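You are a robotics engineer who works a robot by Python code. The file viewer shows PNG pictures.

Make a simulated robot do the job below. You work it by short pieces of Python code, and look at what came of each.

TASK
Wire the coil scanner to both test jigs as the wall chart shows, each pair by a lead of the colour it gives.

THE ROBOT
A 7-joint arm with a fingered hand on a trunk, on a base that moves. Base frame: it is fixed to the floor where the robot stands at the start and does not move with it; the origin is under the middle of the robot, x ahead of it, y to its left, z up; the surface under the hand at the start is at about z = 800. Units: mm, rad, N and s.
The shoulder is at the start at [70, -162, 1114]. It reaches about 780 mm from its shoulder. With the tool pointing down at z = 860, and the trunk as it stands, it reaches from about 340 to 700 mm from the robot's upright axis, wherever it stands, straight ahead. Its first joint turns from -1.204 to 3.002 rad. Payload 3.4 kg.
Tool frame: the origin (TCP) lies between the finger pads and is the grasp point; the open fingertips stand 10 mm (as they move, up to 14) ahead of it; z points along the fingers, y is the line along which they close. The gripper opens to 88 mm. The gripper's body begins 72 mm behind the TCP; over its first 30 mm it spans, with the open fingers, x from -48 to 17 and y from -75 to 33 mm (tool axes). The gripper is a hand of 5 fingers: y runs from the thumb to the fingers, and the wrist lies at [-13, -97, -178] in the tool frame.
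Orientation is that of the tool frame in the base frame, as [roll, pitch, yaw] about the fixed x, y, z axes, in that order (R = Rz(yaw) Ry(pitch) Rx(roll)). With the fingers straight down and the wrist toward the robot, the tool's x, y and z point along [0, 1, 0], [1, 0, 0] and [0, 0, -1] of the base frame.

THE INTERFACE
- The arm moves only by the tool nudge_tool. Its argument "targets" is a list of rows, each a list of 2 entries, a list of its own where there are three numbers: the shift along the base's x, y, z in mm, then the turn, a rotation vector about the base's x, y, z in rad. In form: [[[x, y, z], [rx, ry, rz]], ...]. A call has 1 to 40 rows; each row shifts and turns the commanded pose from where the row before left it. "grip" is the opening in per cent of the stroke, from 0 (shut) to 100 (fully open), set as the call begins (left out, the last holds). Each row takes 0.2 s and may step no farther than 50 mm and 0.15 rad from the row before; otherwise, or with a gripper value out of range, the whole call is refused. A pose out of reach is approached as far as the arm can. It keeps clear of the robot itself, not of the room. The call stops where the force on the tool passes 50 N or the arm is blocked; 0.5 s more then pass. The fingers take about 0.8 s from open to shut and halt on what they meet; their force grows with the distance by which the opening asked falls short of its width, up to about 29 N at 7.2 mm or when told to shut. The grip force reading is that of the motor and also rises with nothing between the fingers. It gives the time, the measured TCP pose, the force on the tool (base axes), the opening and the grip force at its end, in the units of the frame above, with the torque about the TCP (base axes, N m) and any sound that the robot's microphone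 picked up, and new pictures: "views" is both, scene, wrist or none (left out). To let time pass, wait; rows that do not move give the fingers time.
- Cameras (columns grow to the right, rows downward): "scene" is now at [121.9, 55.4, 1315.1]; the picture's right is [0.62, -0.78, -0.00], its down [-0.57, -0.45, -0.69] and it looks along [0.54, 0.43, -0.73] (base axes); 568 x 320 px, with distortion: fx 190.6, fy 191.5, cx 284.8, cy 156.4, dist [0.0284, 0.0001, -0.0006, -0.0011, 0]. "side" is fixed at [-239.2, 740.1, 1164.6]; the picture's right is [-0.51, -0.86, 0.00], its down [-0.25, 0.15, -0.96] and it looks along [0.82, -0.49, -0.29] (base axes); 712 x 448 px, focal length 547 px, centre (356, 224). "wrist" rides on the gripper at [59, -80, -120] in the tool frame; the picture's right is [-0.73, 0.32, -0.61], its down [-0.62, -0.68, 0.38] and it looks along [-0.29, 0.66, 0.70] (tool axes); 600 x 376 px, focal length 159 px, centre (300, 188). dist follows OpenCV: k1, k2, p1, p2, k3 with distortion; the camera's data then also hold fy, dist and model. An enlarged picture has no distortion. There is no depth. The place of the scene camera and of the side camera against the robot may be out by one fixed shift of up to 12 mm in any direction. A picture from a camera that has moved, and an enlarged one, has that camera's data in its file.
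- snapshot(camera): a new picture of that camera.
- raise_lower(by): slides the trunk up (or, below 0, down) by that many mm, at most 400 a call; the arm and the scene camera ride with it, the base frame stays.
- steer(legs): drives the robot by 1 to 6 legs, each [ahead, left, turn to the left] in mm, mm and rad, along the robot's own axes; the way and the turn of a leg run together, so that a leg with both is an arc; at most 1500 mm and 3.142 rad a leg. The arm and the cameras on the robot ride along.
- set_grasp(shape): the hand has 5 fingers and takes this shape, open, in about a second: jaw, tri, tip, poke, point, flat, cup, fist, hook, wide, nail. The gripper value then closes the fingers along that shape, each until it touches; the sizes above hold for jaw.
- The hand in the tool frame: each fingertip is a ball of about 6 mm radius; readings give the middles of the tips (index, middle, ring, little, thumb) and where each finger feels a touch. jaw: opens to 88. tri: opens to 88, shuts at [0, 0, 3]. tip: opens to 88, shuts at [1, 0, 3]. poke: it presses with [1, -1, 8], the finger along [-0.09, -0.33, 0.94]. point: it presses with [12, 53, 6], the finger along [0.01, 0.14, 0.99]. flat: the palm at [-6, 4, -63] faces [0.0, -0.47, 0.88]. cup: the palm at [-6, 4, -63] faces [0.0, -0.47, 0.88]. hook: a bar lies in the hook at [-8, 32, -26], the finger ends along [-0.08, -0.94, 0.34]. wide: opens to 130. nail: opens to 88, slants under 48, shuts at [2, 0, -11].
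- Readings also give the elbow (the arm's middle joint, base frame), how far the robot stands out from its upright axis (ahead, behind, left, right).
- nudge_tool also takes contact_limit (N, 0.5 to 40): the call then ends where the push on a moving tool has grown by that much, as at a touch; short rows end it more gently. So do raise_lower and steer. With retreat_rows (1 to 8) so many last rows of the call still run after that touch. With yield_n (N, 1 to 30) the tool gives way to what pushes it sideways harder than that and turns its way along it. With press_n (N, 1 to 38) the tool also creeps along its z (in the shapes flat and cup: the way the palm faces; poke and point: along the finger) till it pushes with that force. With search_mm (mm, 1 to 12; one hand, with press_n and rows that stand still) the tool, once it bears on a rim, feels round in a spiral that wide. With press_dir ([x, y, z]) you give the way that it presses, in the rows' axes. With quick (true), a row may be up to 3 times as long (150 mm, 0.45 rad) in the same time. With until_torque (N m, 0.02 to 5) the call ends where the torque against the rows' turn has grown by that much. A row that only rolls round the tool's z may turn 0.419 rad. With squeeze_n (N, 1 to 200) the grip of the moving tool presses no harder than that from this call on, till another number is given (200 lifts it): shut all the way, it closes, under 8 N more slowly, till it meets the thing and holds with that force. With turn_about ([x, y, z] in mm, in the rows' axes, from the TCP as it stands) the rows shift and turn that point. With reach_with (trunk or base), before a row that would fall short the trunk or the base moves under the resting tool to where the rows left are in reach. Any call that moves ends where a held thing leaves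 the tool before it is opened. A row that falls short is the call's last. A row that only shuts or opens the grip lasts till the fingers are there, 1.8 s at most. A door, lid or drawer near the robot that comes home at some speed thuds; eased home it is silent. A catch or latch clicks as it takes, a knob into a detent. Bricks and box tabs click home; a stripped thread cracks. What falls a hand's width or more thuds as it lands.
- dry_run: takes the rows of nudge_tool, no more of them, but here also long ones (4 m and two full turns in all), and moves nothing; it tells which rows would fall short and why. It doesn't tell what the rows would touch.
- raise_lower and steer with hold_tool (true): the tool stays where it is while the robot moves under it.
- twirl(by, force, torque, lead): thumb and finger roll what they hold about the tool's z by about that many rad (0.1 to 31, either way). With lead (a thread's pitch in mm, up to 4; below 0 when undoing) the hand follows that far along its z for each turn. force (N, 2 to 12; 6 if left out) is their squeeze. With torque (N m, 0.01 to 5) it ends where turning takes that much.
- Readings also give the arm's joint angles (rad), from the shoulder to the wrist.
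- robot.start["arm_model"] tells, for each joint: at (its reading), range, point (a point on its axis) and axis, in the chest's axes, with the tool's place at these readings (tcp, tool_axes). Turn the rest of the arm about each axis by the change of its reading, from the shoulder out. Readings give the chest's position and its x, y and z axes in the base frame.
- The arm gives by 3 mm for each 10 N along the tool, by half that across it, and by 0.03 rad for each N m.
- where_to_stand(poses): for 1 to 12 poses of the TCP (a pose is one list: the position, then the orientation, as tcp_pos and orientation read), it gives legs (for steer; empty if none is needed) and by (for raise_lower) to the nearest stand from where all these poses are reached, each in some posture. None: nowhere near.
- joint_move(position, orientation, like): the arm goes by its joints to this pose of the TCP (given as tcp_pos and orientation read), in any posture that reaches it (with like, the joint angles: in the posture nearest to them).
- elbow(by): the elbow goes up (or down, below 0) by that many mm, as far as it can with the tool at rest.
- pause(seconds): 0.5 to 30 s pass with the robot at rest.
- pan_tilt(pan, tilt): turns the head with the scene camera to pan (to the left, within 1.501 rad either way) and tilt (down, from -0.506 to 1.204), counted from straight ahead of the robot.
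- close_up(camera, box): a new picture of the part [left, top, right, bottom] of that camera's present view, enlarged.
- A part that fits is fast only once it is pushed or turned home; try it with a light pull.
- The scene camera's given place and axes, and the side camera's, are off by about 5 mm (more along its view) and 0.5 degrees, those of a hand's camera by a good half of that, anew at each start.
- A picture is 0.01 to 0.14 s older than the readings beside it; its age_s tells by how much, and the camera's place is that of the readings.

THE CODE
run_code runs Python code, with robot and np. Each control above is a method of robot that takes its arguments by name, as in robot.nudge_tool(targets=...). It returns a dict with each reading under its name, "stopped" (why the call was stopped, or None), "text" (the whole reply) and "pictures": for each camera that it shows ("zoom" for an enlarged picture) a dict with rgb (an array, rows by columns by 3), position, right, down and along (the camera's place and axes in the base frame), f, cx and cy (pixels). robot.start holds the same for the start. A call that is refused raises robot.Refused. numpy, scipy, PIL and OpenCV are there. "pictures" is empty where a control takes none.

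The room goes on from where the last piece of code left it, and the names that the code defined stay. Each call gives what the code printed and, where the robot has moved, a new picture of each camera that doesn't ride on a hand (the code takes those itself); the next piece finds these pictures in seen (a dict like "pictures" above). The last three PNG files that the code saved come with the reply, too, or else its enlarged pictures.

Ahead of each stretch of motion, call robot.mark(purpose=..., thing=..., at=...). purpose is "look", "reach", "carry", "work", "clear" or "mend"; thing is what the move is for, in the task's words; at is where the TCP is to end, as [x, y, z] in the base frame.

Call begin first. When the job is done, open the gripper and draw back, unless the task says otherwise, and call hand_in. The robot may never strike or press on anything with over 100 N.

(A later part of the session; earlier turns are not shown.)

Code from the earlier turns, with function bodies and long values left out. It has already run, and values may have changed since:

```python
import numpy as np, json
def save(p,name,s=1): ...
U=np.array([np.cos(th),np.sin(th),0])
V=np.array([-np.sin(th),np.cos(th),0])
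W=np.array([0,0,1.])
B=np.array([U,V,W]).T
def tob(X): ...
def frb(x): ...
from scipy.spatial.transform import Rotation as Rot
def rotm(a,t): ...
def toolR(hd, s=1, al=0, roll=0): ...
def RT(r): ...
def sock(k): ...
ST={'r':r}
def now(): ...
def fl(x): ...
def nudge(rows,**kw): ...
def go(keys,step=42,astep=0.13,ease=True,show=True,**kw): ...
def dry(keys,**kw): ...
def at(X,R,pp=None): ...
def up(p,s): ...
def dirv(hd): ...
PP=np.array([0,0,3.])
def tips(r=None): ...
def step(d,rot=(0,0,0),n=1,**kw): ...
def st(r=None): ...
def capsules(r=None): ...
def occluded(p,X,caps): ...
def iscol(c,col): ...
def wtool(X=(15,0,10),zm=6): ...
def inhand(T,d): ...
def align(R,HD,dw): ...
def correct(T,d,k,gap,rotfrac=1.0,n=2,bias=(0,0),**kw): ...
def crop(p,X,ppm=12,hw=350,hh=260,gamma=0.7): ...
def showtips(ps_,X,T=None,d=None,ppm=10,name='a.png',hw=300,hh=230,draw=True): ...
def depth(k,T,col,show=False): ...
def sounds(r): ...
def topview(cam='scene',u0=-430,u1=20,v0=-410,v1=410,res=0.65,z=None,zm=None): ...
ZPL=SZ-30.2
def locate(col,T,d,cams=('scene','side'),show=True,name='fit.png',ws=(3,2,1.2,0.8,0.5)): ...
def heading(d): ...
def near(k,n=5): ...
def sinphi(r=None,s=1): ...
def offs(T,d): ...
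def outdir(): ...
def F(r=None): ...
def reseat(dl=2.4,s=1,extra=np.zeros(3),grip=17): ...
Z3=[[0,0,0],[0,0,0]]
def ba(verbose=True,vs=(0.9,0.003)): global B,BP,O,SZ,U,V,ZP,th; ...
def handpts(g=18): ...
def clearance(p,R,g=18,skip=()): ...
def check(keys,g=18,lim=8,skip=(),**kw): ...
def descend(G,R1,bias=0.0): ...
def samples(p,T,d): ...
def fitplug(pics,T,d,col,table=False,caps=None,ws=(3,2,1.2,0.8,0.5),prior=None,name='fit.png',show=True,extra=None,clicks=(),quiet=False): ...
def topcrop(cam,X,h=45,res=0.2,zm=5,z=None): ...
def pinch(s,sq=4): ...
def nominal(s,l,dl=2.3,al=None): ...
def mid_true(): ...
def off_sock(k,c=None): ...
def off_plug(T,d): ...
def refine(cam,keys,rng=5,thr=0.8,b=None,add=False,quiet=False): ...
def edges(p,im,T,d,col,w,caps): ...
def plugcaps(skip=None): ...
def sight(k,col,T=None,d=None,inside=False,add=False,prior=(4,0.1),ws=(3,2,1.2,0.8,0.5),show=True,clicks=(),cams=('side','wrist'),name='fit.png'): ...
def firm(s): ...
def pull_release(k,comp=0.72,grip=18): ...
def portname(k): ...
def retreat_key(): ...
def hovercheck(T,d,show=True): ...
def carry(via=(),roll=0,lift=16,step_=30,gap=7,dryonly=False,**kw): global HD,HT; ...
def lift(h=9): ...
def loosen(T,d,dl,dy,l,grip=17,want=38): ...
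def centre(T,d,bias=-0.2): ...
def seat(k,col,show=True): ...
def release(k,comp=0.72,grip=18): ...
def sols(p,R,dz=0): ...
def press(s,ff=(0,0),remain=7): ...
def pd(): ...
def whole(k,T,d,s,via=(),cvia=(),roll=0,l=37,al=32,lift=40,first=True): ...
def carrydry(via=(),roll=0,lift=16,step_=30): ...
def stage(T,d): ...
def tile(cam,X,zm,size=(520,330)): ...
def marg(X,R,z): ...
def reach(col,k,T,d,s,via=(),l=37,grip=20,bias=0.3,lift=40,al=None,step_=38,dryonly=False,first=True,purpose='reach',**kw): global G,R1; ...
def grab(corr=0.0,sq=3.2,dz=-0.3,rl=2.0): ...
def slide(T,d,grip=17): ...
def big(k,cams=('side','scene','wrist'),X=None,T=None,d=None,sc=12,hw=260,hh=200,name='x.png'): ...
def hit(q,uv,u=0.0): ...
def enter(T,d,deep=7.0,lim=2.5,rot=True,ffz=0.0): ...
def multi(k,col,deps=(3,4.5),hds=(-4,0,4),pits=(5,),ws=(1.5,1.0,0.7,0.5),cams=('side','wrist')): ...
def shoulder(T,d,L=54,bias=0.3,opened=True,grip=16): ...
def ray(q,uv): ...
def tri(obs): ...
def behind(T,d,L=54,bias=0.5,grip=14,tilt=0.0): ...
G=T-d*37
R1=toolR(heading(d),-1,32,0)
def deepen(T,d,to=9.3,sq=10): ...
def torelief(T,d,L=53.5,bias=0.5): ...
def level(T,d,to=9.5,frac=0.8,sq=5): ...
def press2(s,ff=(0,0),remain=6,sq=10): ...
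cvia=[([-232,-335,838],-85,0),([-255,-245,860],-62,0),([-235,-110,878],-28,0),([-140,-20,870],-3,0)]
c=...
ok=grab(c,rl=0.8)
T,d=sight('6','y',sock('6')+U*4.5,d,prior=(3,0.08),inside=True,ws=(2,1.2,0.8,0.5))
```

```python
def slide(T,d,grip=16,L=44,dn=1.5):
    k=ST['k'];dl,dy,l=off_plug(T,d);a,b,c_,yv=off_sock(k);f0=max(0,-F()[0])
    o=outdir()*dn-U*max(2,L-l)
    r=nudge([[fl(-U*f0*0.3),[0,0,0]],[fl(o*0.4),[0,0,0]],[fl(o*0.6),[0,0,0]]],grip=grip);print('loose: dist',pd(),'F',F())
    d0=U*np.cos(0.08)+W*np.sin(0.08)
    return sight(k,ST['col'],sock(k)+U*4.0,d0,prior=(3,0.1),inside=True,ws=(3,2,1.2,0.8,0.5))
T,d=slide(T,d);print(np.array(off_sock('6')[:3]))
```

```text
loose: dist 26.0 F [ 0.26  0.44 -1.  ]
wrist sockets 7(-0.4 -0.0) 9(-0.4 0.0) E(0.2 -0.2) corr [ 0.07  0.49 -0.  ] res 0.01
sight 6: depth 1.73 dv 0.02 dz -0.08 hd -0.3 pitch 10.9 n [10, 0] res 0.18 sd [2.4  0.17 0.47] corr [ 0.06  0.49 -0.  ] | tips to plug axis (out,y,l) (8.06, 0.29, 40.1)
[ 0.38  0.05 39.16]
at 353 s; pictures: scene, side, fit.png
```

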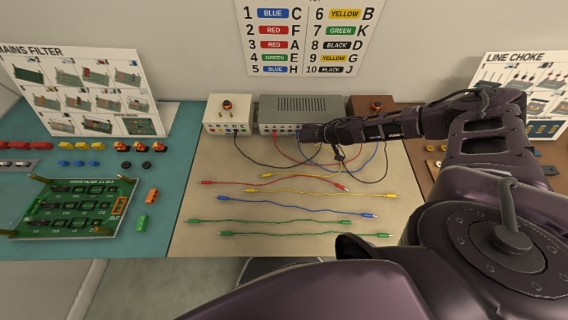

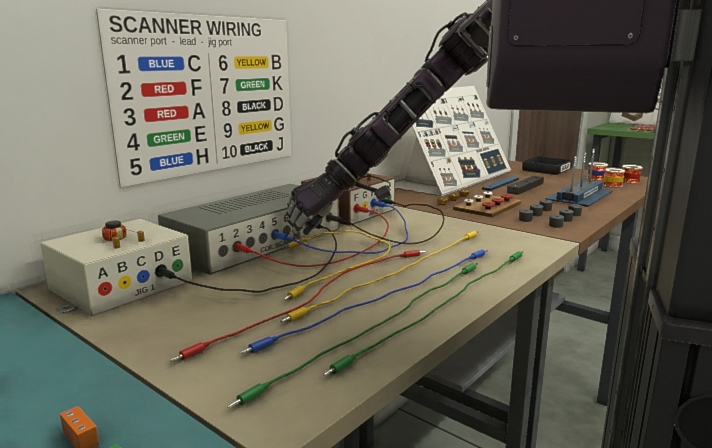

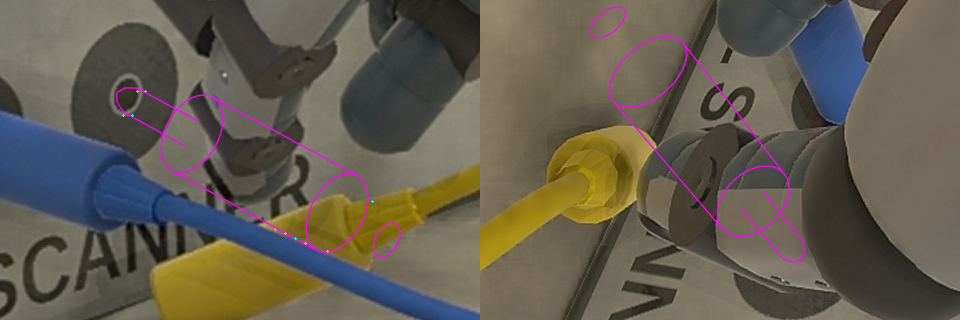

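```python
big('6',X=sock('6')-U*32-W*16,sc=5,hw=260,hh=220)
tv=topview('side',u0=-330,res=0.7,zm=3);save(tv,'tv.png')
```

```text
at 353 s; pictures: x.png, tv.png
```

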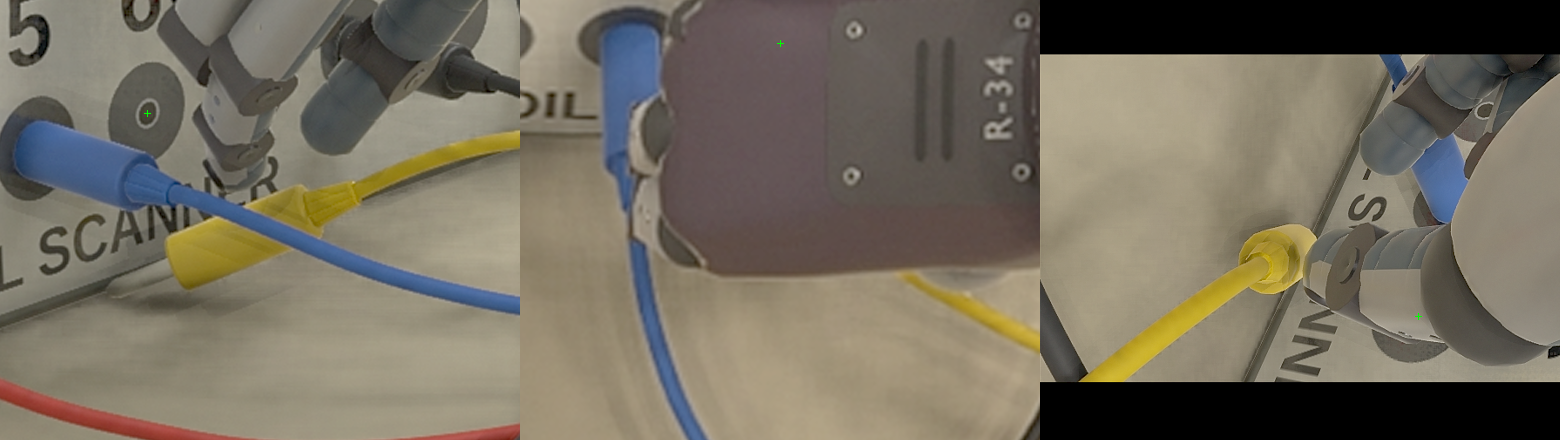

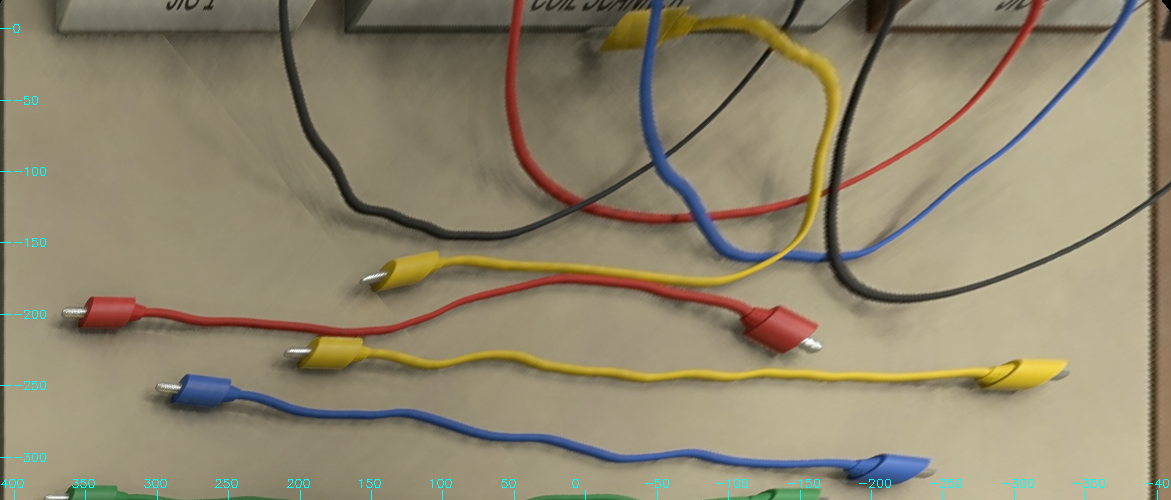

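```python
qs=ST['big']
tail=tri([(qs[0],(355,194)),(qs[2],(218,269))]);print(tob(tail))
o,v=ray(qs[0],(110,295));t=(ZPL-4.5-o[2])/v[2];tip=o+v*t;print(tob(tip),np.linalg.norm(tip-tail))
d0=(tip-tail)/np.linalg.norm(tip-tail)
T,d=sight('6','y',tail+d0*56,d0,prior=(2,0.06),ws=(1.5,1.0,0.7,0.5));print(tob(T),tob(T-d*34))
big('6',T=T,d=d,X=T-d*28,sc=7,cams=('side','wrist'))
```

```text
[-41.56 -32.26 823.92]
[ -2.3   -0.79 802.05] 54.86624432294001
wrist sockets 7(-0.4 -0.0) 9(-0.4 0.0) E(0.2 -0.2) corr [ 0.07  0.49 -0.  ] res 0.01
sight 6: depth -0.76 dv 13.46 dz -34.66 hd 36.5 pitch -23.6 n [56, 24] res 0.08 sd [0.19 0.22 0.16] corr [ 0.09  0.49 -0.03] | tips to plug axis (out,y,l) (15.17, -13.57, 49.6)
[ -0.76  -1.54 802.09] [-25.8  -20.08 815.7 ]
at 353 s; pictures: fit.png, x.png
```

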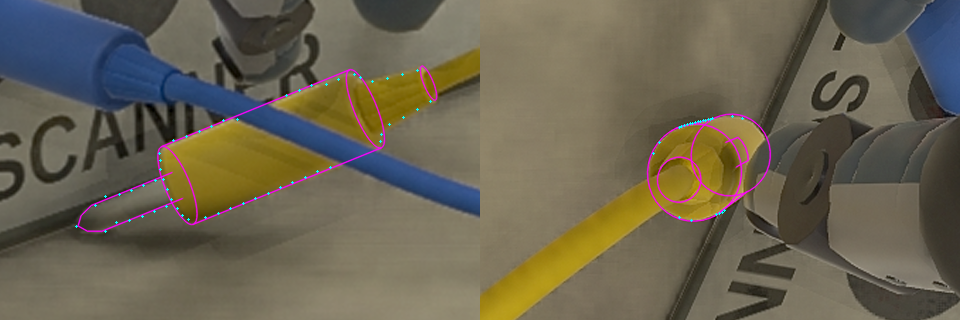

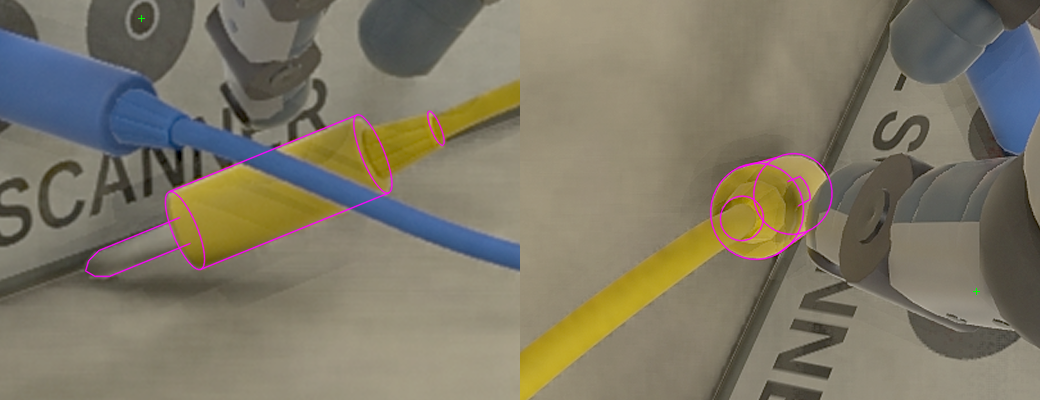

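```python
Gp=T-d*36;nrm=W-d*(W@d);nrm/=np.linalg.norm(nrm)
for h in (24,30,36.5):
    for al in (14,20,26,32):
        Rg=toolR(h,-1,al,0);out=[]
        for up in (0,8,16):
            p,_=at(Gp+W*up,Rg);cl=clearance(p,Rg,17,());k_=min(cl,key=lambda x:cl[x][0] if x!='table' else 99);out.append((k_,cl[k_]))
        print(h,al,out)
```

```text
24 14 [('scanner', (-1.2, 'little')), ('scanner', (-1.2, 'little')), ('scanner', (-0.3, 'little'))]
24 20 [('plug5', (3.7, 'mid')), ('scanner', (3.9, 'little')), ('scanner', (5.1, 'little'))]
24 26 [('plug5', (4.5, 'mid')), ('plug5', (6.4, 'index')), ('plug5', (7.5, 'index'))]
24 32 [('plug8', (3.5, 'thumb')), ('plug5', (7.1, 'index')), ('plug5', (7.7, 'index'))]
30 14 [('scanner', (-0.5, 'little')), ('scanner', (-0.5, 'little')), ('scanner', (0.3, 'little'))]
30 20 [('scanner', (4.2, 'little')), ('scanner', (4.2, 'little')), ('scanner', (5.4, 'little'))]
30 26 [('plug8', (4.8, 'thumb')), ('plug5', (8.3, 'index')), ('plug5', (9.1, 'index'))]
30 32 [('plug8', (1.8, 'thumb')), ('plug8', (8.6, 'thumb')), ('plug5', (9.5, 'index'))]
36.5 14 [('scanner', (0.4, 'little')), ('scanner', (0.4, 'little')), ('scanner', (1.1, 'little'))]
36.5 20 [('scanner', (4.8, 'little')), ('scanner', (4.8, 'little')), ('scanner', (5.3, 'thumb'))]
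36.5 26 [('plug8', (4.8, 'thumb')), ('scanner', (6.8, 'thumb')), ('scanner', (6.8, 'thumb'))]
36.5 32 [('plug8', (1.4, 'thumb')), ('scanner', (8.2, 'thumb')), ('scanner', (8.2, 'thumb'))]
at 353 s; pictures: none, as the robot has not moved
```

```python
Rg=toolR(33,-1,24,0);Rc,pc_=RT(now());off=mid_true()-(pc_+Rc@PP);off*=0.5
keys=[at(Gp+W*16-off,Rg)]
check(keys+[at(Gp-off,Rg)],g=19,lim=8,step=8,astep=0.12)
Rn=toolR(0,-1,47.6,0);print(dry(keys+[at(Gp,Rg),at(Gp+W*12-U*10,Rg),at(sock('6')-U*42,Rn),at(sock('6')-U*18,Rn)],step=10,astep=0.13)[:120])
robot.mark(purpose='mend',thing='yellow lead, plug for 6',at=fl(at(Gp,Rg)[0]))
r=go(keys,step=8,astep=0.12,grip=19)
T,d=sight('6','y',T,d,prior=(2,0.06),ws=(1.5,1.0,0.7,0.5))
c=mid_true();Rt,_=RT(now());print('tips rel',(c-(T-d*36))@np.c_[d,Rt[:,1],nrm],(c-(T-d*36))@B)
```

```text
clear: {'scanner': (6.9, 'thumb', 0.94), 'plug5': (0.5, 'index', 0.06), 'plug8': (5.8, 'thumb', 1.0)} | every row is in reach
every row is in reach
fingertips at the last pose, as now bent (base frame): [[677.0, 339.0, 837.0], [658.0, 316.0, 873.
go 6 rows; err [ 0.98 -0.69  0.43] [-0.02 -0.02  0.27] F [0.41 0.28 0.6 ] gap 14.4 0.0 q [ 1.33  0.89 -2.21  1.19 -0.21  0.7   0.54] cz 1256.6 stop None
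wrist sockets 7(0.4 -2.4) 9(-0.0 -2.2) corr [0.4  0.23 1.91] res 0.05
sight 6: depth -0.37 dv 13.01 dz -34.95 hd 36.4 pitch -23.8 n [53, 39] res 0.05 sd [0.21 0.22 0.12] corr [0.3  0.16 1.96] | tips to plug axis (out,y,l) (14.49, -3.21, 43.2)
tips rel [-7.16 -1.09 17.19] [ 0.96 -0.66 18.59]
at 355 s; pictures: scene, side, fit.png
```

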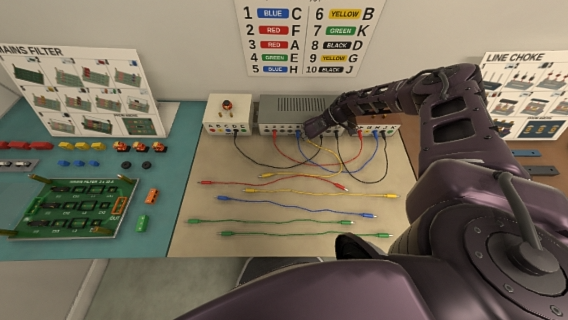

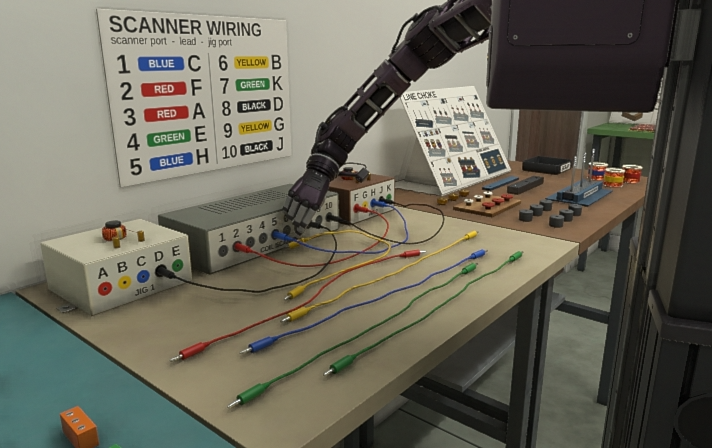

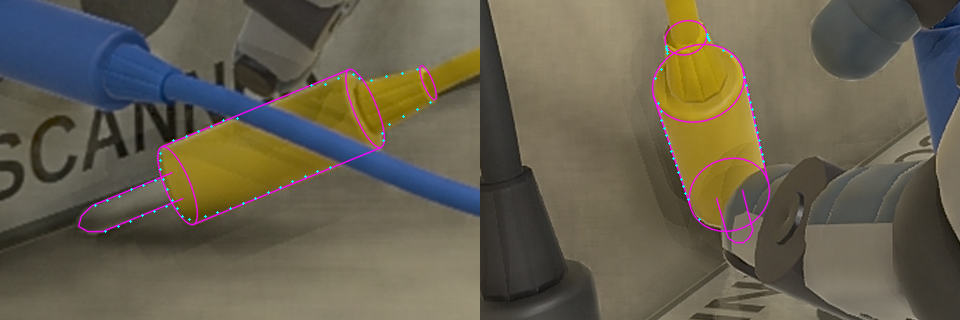

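```python
o=np.array([-0.9,0.6,-18.0])@B.T
r=nudge([[fl(o*w),[0,0,0]] for w in (0.4,0.4,0.2)]);print(F())
r=nudge([Z3],grip=0,squeeze_n=4.5);ft=np.array(r['fingertips']);tc=r.get('touch');Rt,_=RT(r)
print(pd(),F(),r['gripper_force'],[round(float((Rt@(np.array(tc[i])-ft[i]))@-nrm),1) if tc and tc[i] else None for i in (0,4)])
T,d=sight('6','y',T,d,prior=(2,0.06),ws=(2,1.2,0.7,0.5))
c=mid_true();nrm=W-d*(W@d);nrm/=np.linalg.norm(nrm);print('tips rel',(c-(T-d*36))@np.c_[d,Rt[:,1],nrm])
```

```text
[ 0.6   0.53 -0.4 ]
19.6 [-0.03  0.54  0.1 ] 4.5 [-1.2, -0.0]
wrist sockets 7(-1.0 -0.7) 9(-0.6 -0.6) corr [-0.42  0.35  1.1 ] res 0.04
sight 6: depth -0.12 dv 12.14 dz -34.95 hd 33.0 pitch -24.0 n [38, 21] res 0.07 sd [0.43 0.5  0.2 ] corr [-0.42  0.35  1.12] | tips to plug axis (out,y,l) (0.62, -0.13, 37.7)
tips rel [-1.68 -0.03  0.73]
at 357 s; pictures: scene, side, fit.png
```

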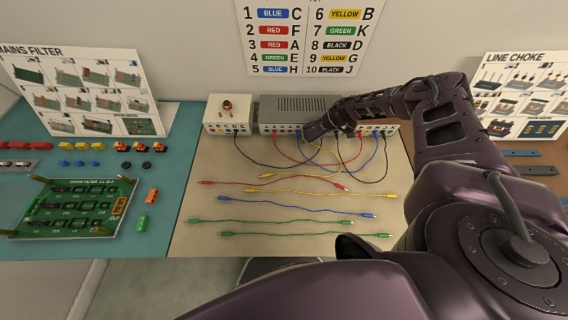

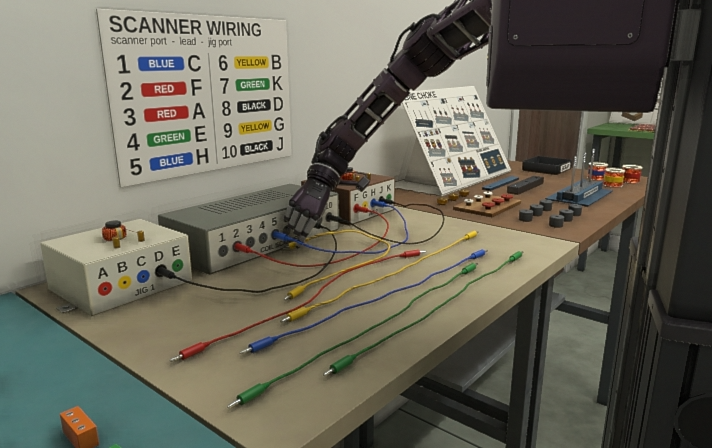

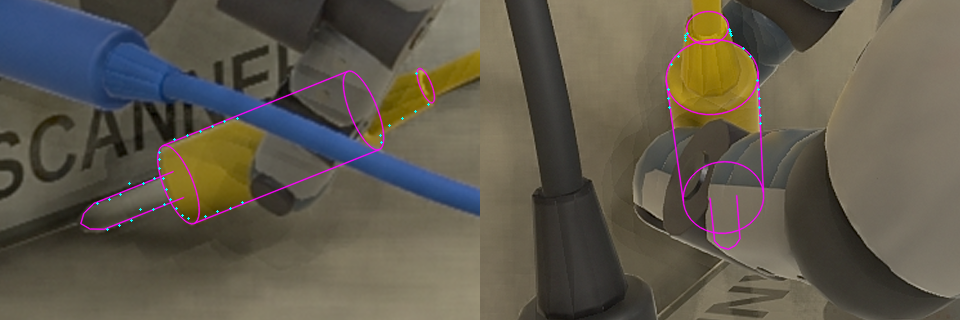

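```python
def swing(T,d,k,gap=6.0,backoff=(-7,0,4),frac=0.25,step_=9):
    Rt,pt=RT(now());hd=heading(d);pit=np.degrees(np.arcsin(d[2]))
    Q=rotm(W,np.radians(-hd));d1=Q@d;Q=Rot.from_rotvec(np.cross(d1,U)/max(1e-9,np.linalg.norm(np.cross(d1,U)))*np.arccos(np.clip(d1@U,-1,1))).as_matrix()@Q
    Tn=sock(k)-U*gap;Qh=Rot.from_rotvec(Rot.from_matrix(Q).as_rotvec()*frac).as_matrix()
    Th=T+np.array(backoff)@B.T+((Tn-T)-U*((Tn-T)@U))*frac
    keys=[(Th+Qh@(pt-T),Qh@Rt),(Tn+Q@(pt-T),Q@Rt)]
    check(keys+[(keys[-1][0]+U*(gap+12),keys[-1][1])],g=10,lim=6,step=step_,astep=0.12)
    return keys,Tn
keys,Tn=swing(T,d,'6')
robot.mark(purpose='carry',thing='yellow lead, plug for 6',at=fl(keys[-1][0]))
r=go(keys,step=9,astep=0.12);print(pd())
T,d=sight('6','y',Tn,U,prior=(3,0.1))
big('6',T=T,d=d,X=sock('6')-U*22,sc=8,cams=('side','wrist'))
```

```text
clear: {'plug5': (2.7, 'index', 1.0)} | every row is in reach
go 7 rows; err [-1.49  1.83 -1.51] [-0.15 -0.01 -0.27] F [-0.38  0.44  0.4 ] gap 6.0 2.9 q [ 0.4   1.08 -1.12  1.74 -0.29 -0.24  0.27] cz 1256.6 stop None
20.0
wrist sockets 7(1.0 0.8) 9(1.0 0.9) E(-0.0 0.5) corr [-0.19 -1.12 -0.72] res 0.03
sight 6: depth -7.16 dv 2.22 dz 0.65 hd 2.9 pitch -2.2 n [31, 17] res 0.06 sd [0.35 0.51 0.24] corr [-0.08 -1.14 -0.31] | tips to plug axis (out,y,l) (-4.12, 0.32, 37.4)
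at 359 s; pictures: scene, side, fit.png, x.png
```

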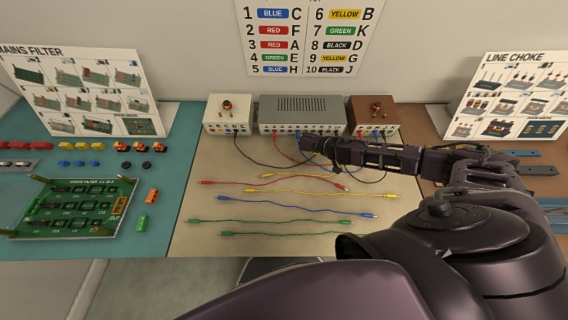

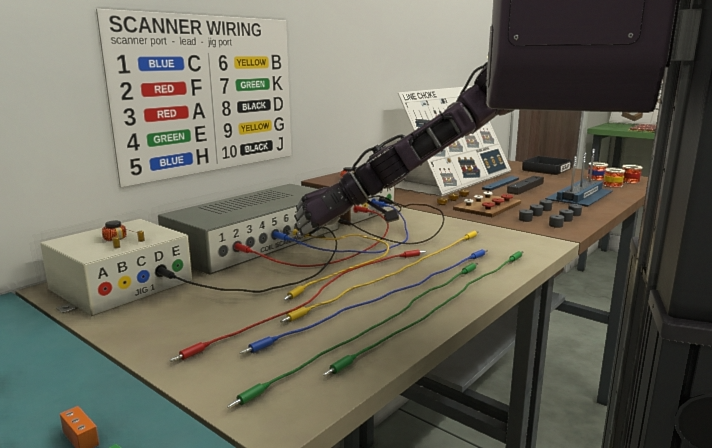

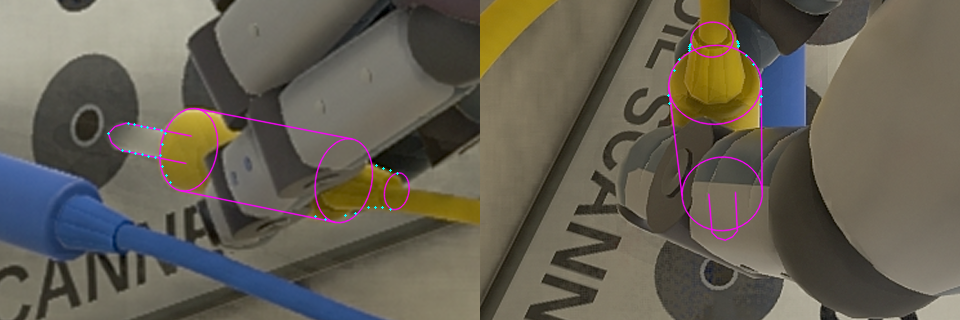

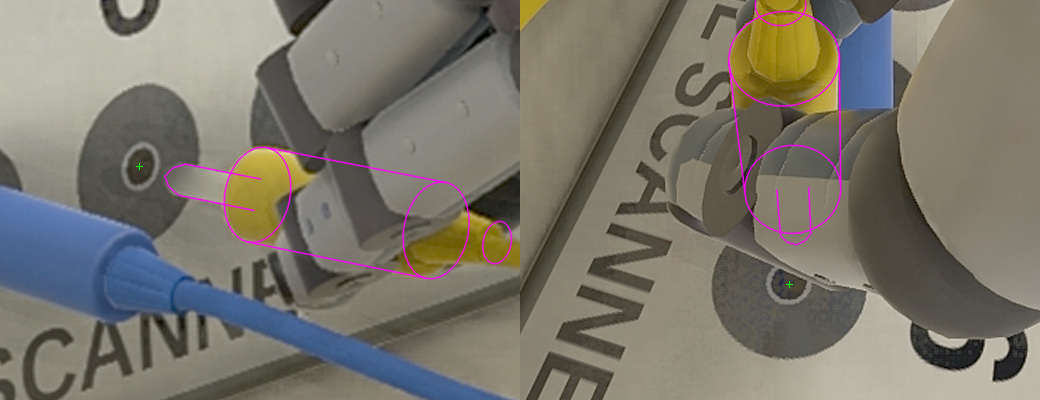

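```python
print(ST['fix_wrist'].x,now().get('touch'),now()['fingertips'])
```

```text
[ 0.29 -1.1  -0.31 -0.    0.01  0.  ] [[-0.1, 6.2, 3.2], None, None, None, [-0.8, -4.8, 2.2]] [[1.0, 10.3, 4.4], [-7.5, -2.7, -46.6], [-20.5, -5.2, -52.2], [-31.3, -4.8, -57.3], [-0.2, -9.6, 3.0]]
at 359 s; pictures: none, as the robot has not moved
```

```python
T,d=enter(T,d,deep=6.0,lim=3)
```

```text
enter: depth by arm 4.7 F [-1.96  0.45  0.1 ] gap 5.7 3.2 [-1.1, -2.1] 18.8 
wrist sockets 7(0.8 -0.9) 9(0.6 -1.0) E(0.1 -0.6) corr [ 0.28 -0.76  0.8 ] res 0.04
sight 6: depth 4.59 dv 0.02 dz 0.01 hd -0.5 pitch 0.5 n [25, 21] res 0.07 sd [0.22 0.17 0.13] corr [ 0.33 -0.77  0.8 ] | tips to plug axis (out,y,l) (-1.47, 1.89, 36.9)
at 361 s; pictures: scene, side, fit.png
```

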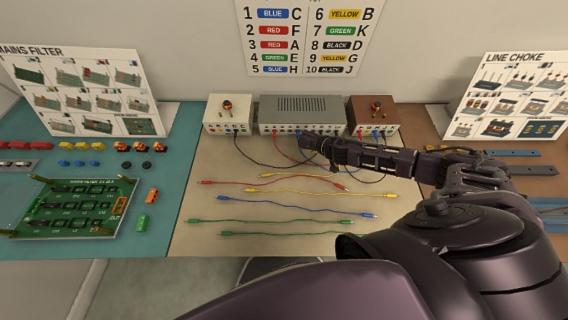

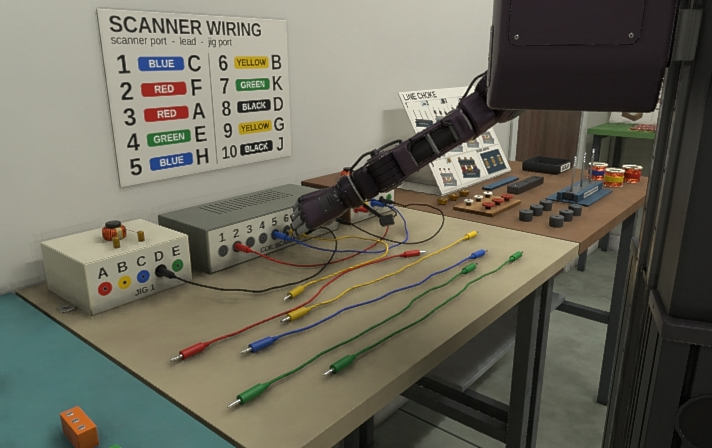

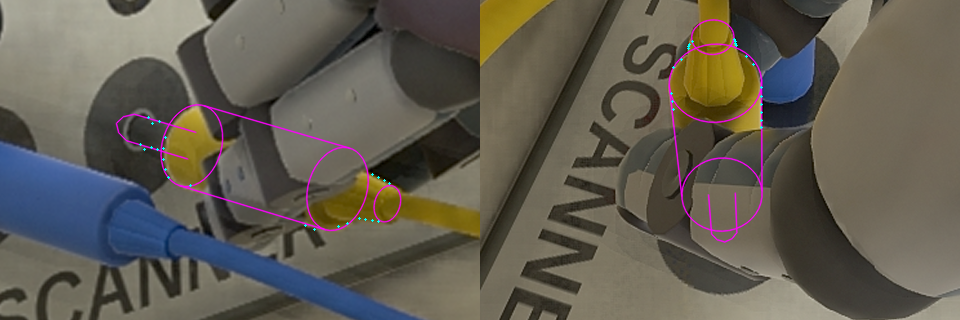

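```python
r=nudge([[fl(U*3.2-V*0.2),[0,0,0]]]*2,squeeze_n=9);print(pd(),sinphi(s=-1),F(),r['gripper_force'])
T,d=sight('6','y',sock('6')+U*9,U,prior=(3,0.08),inside=True,ws=(2,1.2,0.8,0.5));print(np.array(off_sock('6')[:3]))
```

```text
17.7 [-2.5, -2.2] [-2.47 -0.11 -0.6 ] 8.8
wrist sockets 7(-0.3 0.1) 9(-0.3 0.1) E(-0.4 -0.2) corr [-0.02  0.32 -0.04] res 0.01
sight 6: depth 9.83 dv 0.03 dz -0.19 hd 0.1 pitch -1.3 n [16, 18] res 0.12 sd [0.24 0.2  0.19] corr [ 0.    0.32 -0.02] | tips to plug axis (out,y,l) (-4.09, -0.65, 35.8)
[-3.45 -0.62 26.04]
at 362 s; pictures: scene, side, fit.png
```

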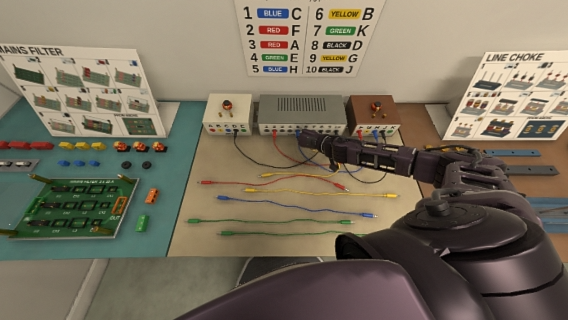

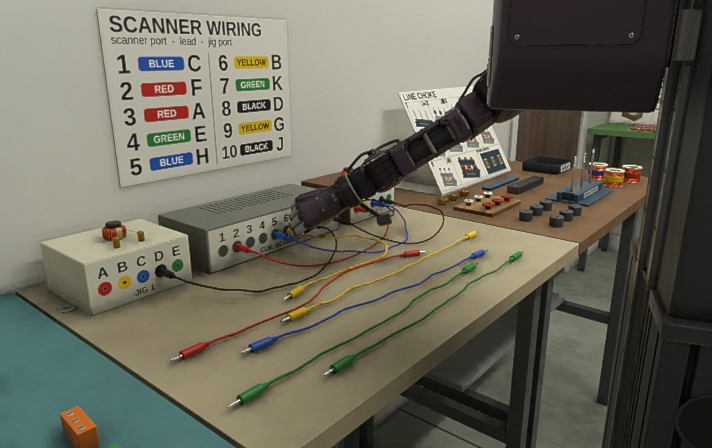

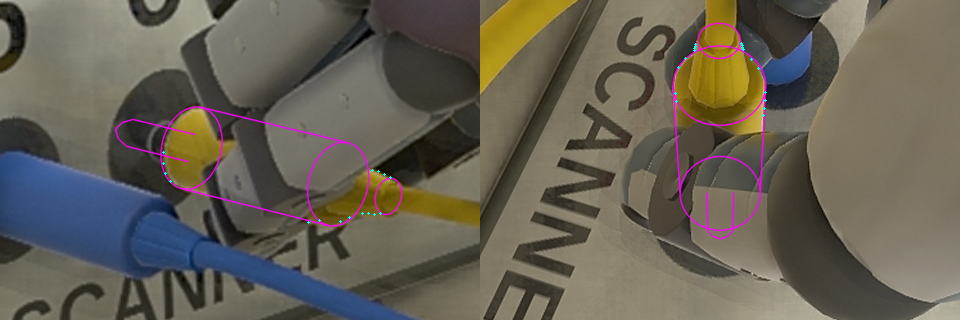

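```python
def sinphi(r=None,s=1):
    r=r or now();t=r.get('touch');f=np.array(r['fingertips']);dn=RT(r)[0].T@(-W)
    return [round(float((np.array(t[i])-f[i])@dn),1) if t and t[i] is not None else None for i in (0,4)]
def tmean():
    t=[x for x in sinphi() if x is not None];return np.mean(t) if t else None
def behind(T,d,L=53.5,bias=0.9,grip=14,tilt=0.0,dl=None):
    k,s=ST['k'],ST['s'];dl_,dy,l=off_plug(T,d);a,b,_,yv=off_sock(k);f0=max(0,-F()[0]);m=tmean()
    est=(dl_+a)/2 if m is None else 0.6*(dl_+a)/2+0.4*((m-0.45)/0.7+(a-dl_)/2)
    o=outdir()*(est+bias)+yv*(dy+b)/2*0.5;bk=-U*(L-l);rv=-V*np.radians(tilt)
    robot.mark(purpose='work',thing=ST['thing'],at=fl(np.array(now()['tcp_pos'])+o+bk+U*8))
    r=nudge([[fl(-U*f0*0.45),[0,0,0]],[fl(o*0.6+bk*0.1),fl(rv*0.1)],[fl(o*0.4+bk*0.5),fl(rv*0.5)],[fl(bk*0.4),fl(rv*0.4)]],grip=grip)
    T,d=sight(k,ST['col'],T,d,prior=(2,0.06),inside=True,ws=(1.5,1.0,0.7,0.5));dl_,dy,l=off_plug(T,d);a,b,_,yv=off_sock(k)
    o=outdir()*((dl_+a)/2+bias)*0.55+yv*(dy+b)/2*0.55;print('trim',o@B)
    if np.linalg.norm(o)>0.8: r=nudge([[fl(o),[0,0,0]]])
    r=nudge([Z3],grip=0,squeeze_n=5);print('relief pinch: dist',pd(),sinphi(s=s),F(),r['gripper_force'])
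    m=tmean();return T,d,(pd()>11.5 and m is not None and -1.9<m<1.1)
T,d,ok=behind(T,d,tilt=-12);print(ok)
if ok:
    ok=press2(-1,ff=(-0.12,0.06),remain=16-(T-sock('6'))@U,sq=10);print(ok)
    dep,n,im=seat('6','y');print(dep,n);save(im,'s.png')
```

```text
wrist sockets 7(0.0 -0.0) 9(0.3 0.1) E(-0.9 -0.5) corr [-0.59 -0.25  0.29] res 0.02
sight 6: depth 9.91 dv 0.17 dz -0.08 hd 1.2 pitch -0.6 n [21, 10] res 0.07 sd [0.2  0.2  0.17] corr [-0.59 -0.25  0.29] | tips to plug axis (out,y,l) (-2.54, 0.02, 53.3)
trim [0.   0.32 0.78]
relief pinch: dist 14.9 [-0.3, 0.3] [-1.19  1.15  0.1 ] 5.6
True
 push [-12.48   1.81   0.4 ] [] u -38.8 [0.8, 1.6] dist 12.8 9.7
 push [-11.63   1.52   0.  ] ['heard: snap'] u -36.3 [0.4, 0.8] dist 12.7 9.4
 home [-14.25   2.52   2.2 ] u -33.8 13.0
True
16.197351428750572 [14]
at 368 s; pictures: scene, side, fit.png, s.png
```

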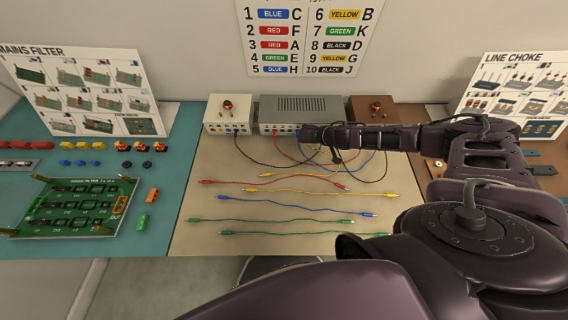

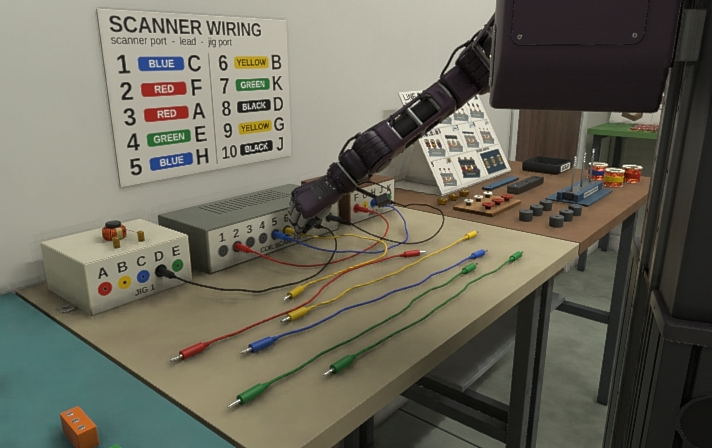

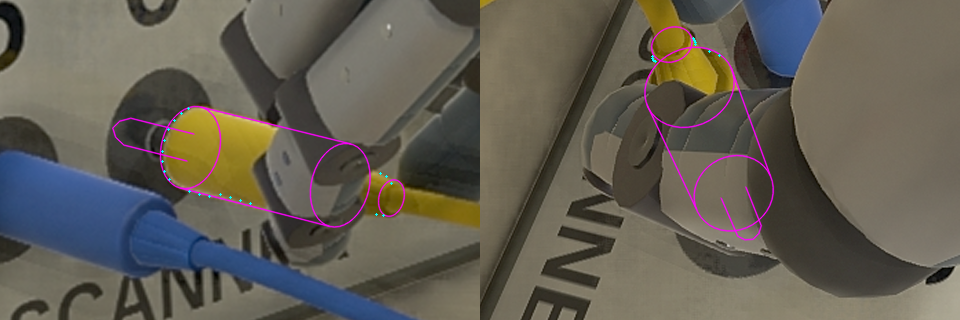

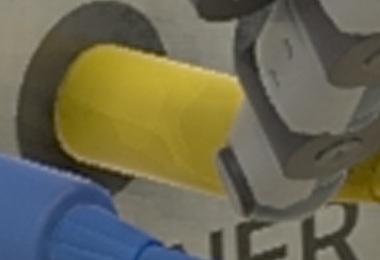

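```python
release('6',comp=0.75,grip=14)
T,d=locate('y',frb([-182,160,0]),dirv(103),cams=('side','scene'),ws=(4,3,2,1.2,0.8,0.5));print(tob(T),heading(d))
via=[([-125,30,895],35,-1)]
cvia=[([-165,200,850],70,0),([-115,300,852],15,0)]
for al in (32,38,44):
    whole('B',T,d,-1,via=via,cvia=cvia,al=al)
    reach('y','B',T,d,-1,via=via,dryonly=True,step_=45,al=al)
save(np.hstack([tile('scene',[-180,120,806],5),tile('side',[-180,120,806],6)]),'x.png')
```

```text
open 15.9 [0.41 0.28 0.7 ]
fit tip [-180.67  161.9   806.55] hd 101.8 pitch 0.0 n [58, 60] med res 0.10 sd [0.09 0.11 0.  ]
[-180.67  161.9   806.55] 101.8303850750994
whole: 9 rows; every row is in reach
clear: {'plug5': (5.3, 'index', 0.02), 'plug6': (5.4, 'thumb', 0.02)} | every row is in reach
whole: 9 rows; every row is in reach
clear: {'plug5': (5.3, 'index', 0.02), 'plug6': (5.4, 'thumb', 0.02)} | every row is in reach
whole: 9 rows; every row is in reach
clear: {'plug5': (5.3, 'index', 0.02), 'plug6': (5.4, 'thumb', 0.02)} | every row is in reach
at 370 s; pictures: scene, side, fit.png, x.png
```

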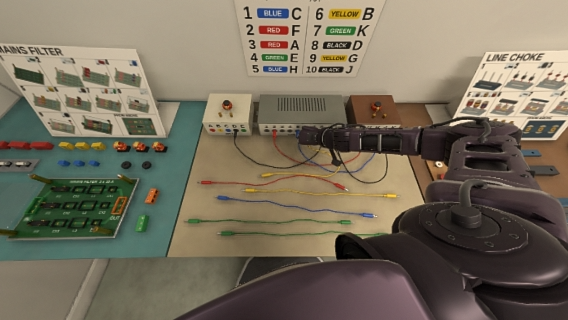

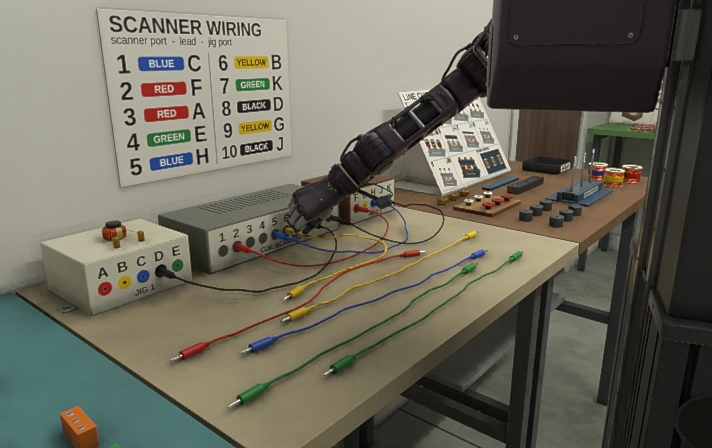

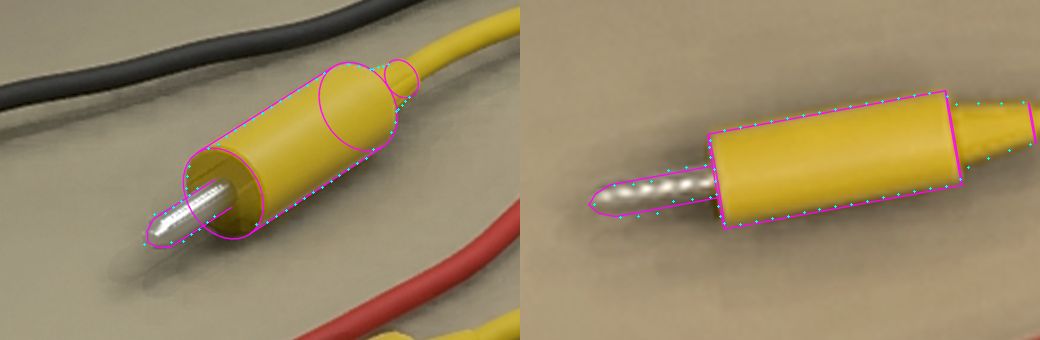

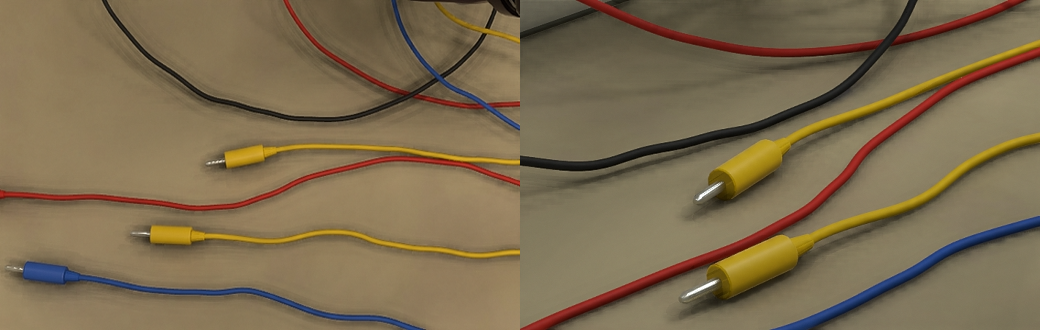

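```python
def grab(corr=0.0,sq=3.5,rl=0.5):
    c=sum(tips())/2;lat=R1[:,1]*((G-c)@R1[:,1]*0.7+ST['bias']*0.7+corr);e=np.cross(R1[:,1],W);lat=lat+e*((G-c)@e)*0.7;lat[2]=0;h=c[2]-G[2]
    ax=np.cross(R1[:,1],-W);ax/=np.linalg.norm(ax);rv=ax*np.radians(rl)     # lowers the index side
    rows=[[fl(lat/2-W*(h-6)/2),fl(rv/2)]]*2+[[fl(-W*1.3),[0,0,0]]]*8
    r=nudge(rows,contact_limit=2.0);zt=[round(float(x[2]-G[2]),1) for x in tips()]
    print('touch down: heights',zt,'F',F(),r.get('touch'),'stop' if r['stopped'] else 'NO STOP')
    if np.mean(zt)>3.8 or not r['stopped']: return False
    dz=0.1+0.25*np.clip(F()[2],0,2)
    r=nudge([[fl(W*dz),[0,0,0]]],grip=0,squeeze_n=sq);f=np.array(r['fingertips']);dist=np.linalg.norm(f[0]-f[4])
    print('pinch dist %.1f'%dist,'gap',r['finger_gap'],'gf',r['gripper_force'],'below',sinphi(s=ST['s']),'F',F(),f[0],f[4])
    return dist>18.0
reach('y','B',T,d,-1,via=via,step_=45,al=40)
c=hovercheck(T,d)
```

```text
clear: {'plug5': (5.3, 'index', 0.02), 'plug6': (5.4, 'thumb', 0.02)} | every row is in reach
go 16 rows; err [ 0.92 -1.87 -0.05] [-0.2   0.07  0.25] F [-0.13 -0.69  0.4 ] gap 20.9 0.2 q [ 1.26  0.5  -2.19  1.15 -0.45  1.12 -0.07] cz 1256.3 stop None
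hover: wrist-vs-fixed lateral 0.1 along -0.3, hd diff -0.5 n [34]; tips lateral off -0.3, height 13.3
at 373 s; pictures: scene, side, h.png
```

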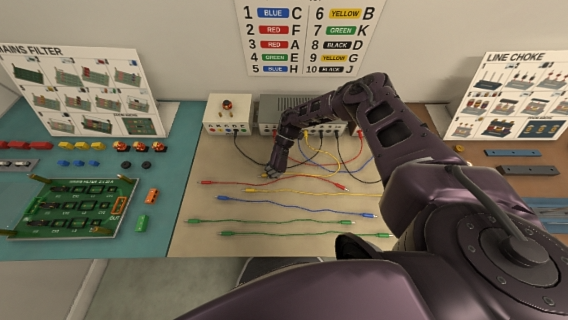

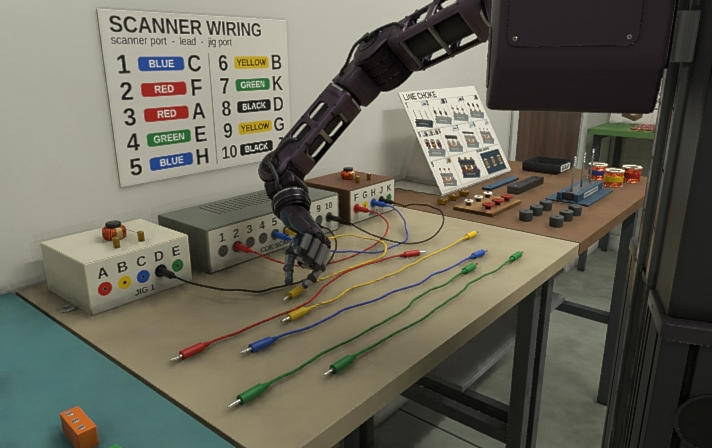

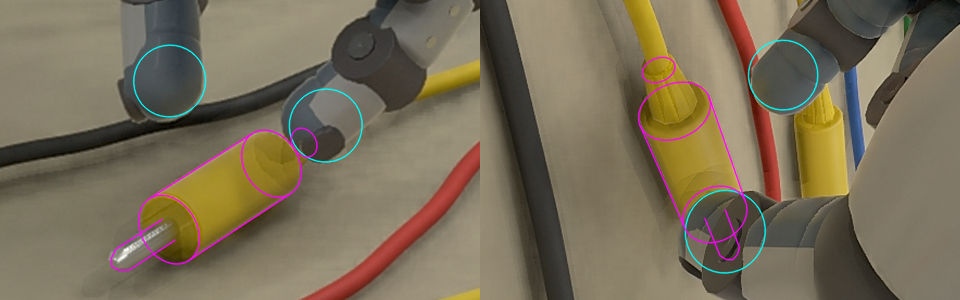

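```python
ok=grab(c)
if ok and carrydry(via=cvia,step_=26):
    T,d=carry(via=cvia,lift=14,step_=26)
    if T is not None: big('B',T=T,d=d,X=sock('B')-U*22,sc=8)
```

```text
touch down: heights [1.3, 2.6] F [-0.31  0.63  0.6 ] [[0.9, 5.9, 2.0], None, None, None, [0.8, -5.3, 1.0]] stop
pinch dist 21.0 gap 15.6 gf 3.6 below [-0.3, 0.8] F [-0.29 -0.85  0.2 ] [ 0.8 10.1  2.5] [  0.1 -10.9   1.3]
carry+push: 20 every row is in reach
clear: {} | every row is in reach
go 16 rows; err [-1.33  1.82  1.37] [-0.16  0.35 -0.08] F [-0.35 -0.09  0.3 ] gap 14.1 3.3 q [ 1.21  0.15 -2.01  1.19  0.16 -0.55  0.68] cz 1255.7 stop None
held: gap 14.1 [1.3, 0.8]
wrist sockets C(0.4 -0.1) E(0.4 -0.0) corr [ 0.   -0.43  0.27] res 0.02
sight B: depth -6.77 dv 6.20 dz 7.66 hd 6.5 pitch 10.0 n [23, 21] res 0.06 sd [0.31 0.35 0.36] corr [-0.01 -0.43  0.28] | tips to plug axis (out,y,l) (2.21, 0.09, 38.7)
at 380 s; pictures: scene, side, fit.png, x.png
```

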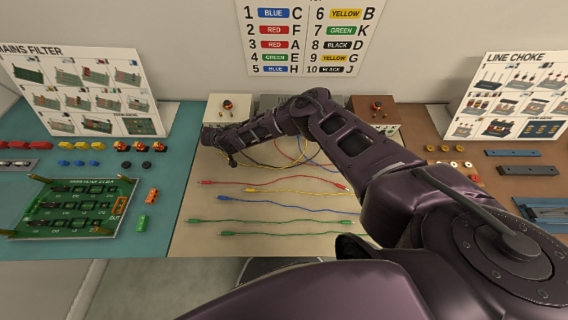

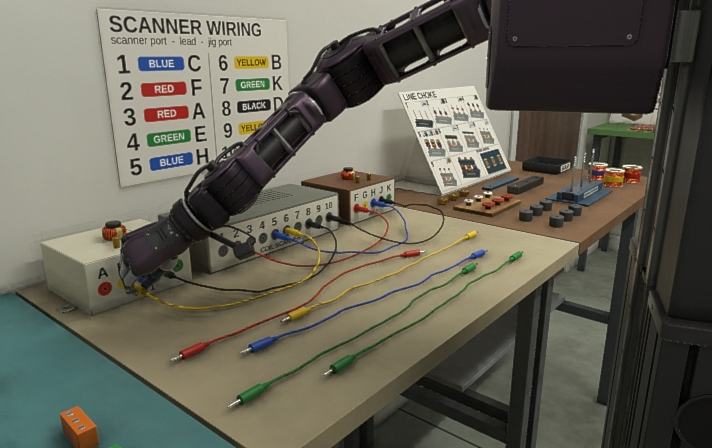

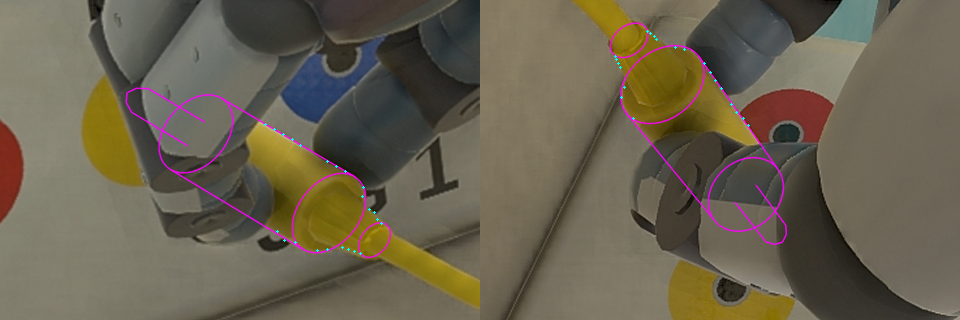

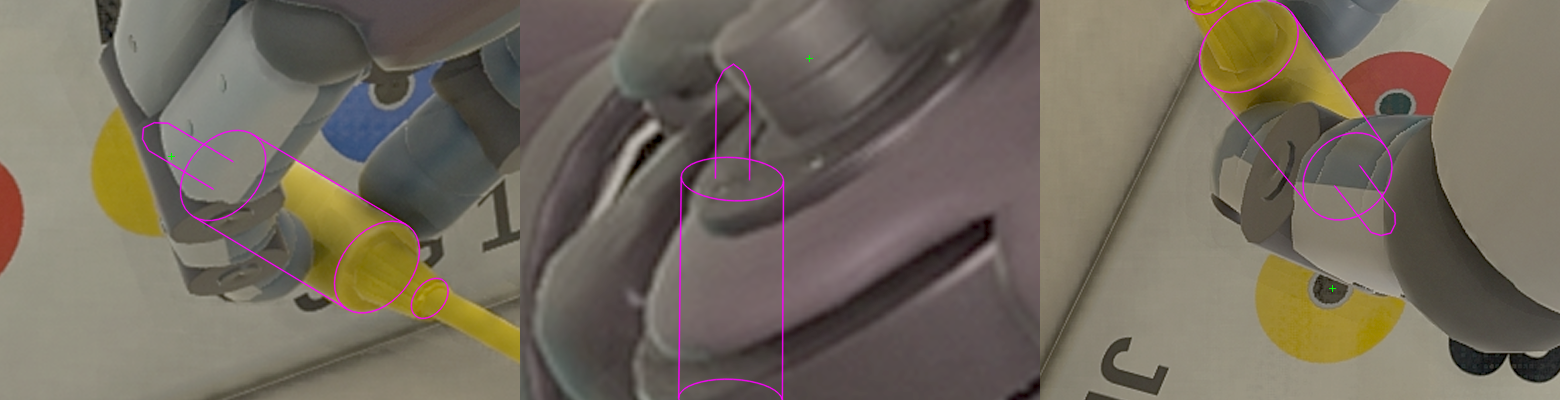

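```python
def align(T,d,gap=4.0):
    k=ST['k'];Rt,pt=RT(now());c=np.cross(d,U);Q=Rot.from_rotvec(c).as_matrix();Tn=sock(k)-U*gap;sh=Tn-T+(Q-np.eye(3))@(pt-T)
    n=max(1,int(np.ceil(max(np.linalg.norm(c)/0.09,np.linalg.norm(sh)/6))))
    rows=[[fl(sh/n),fl(c/n)]]*n;t=robot.dry_run(targets=rows+[[fl(U*8),[0,0,0]]]*2)['text']
    if not t.startswith('every'): print(t[:300]);return T,d
    r=nudge(rows);print('aligned',pd(),sinphi(),r['joint angles'])
    return sight(k,ST['col'],Tn,U,prior=(3,0.1),ws=(2.5,1.5,1.0,0.7,0.5))
T,d=align(T,d)
big('B',T=T,d=d,X=sock('B')-U*22,sc=9,cams=('side','wrist'))
```

```text
aligned 20.1 [2.0, 0.9] [1.267, 0.11, -2.059, 1.126, 0.473, -0.49, 0.63]
wrist sockets C(0.4 0.4) E(0.1 0.5) corr [ 0.71 -0.22 -0.46] res 0.04
sight B: depth -3.79 dv 1.91 dz 4.56 hd 2.1 pitch 8.7 n [27, 21] res 0.08 sd [0.3  0.26 0.27] corr [ 0.8  -0.2  -0.44] | tips to plug axis (out,y,l) (2.6, 0.01, 36.8)
at 384 s; pictures: scene, side, fit.png, x.png
```

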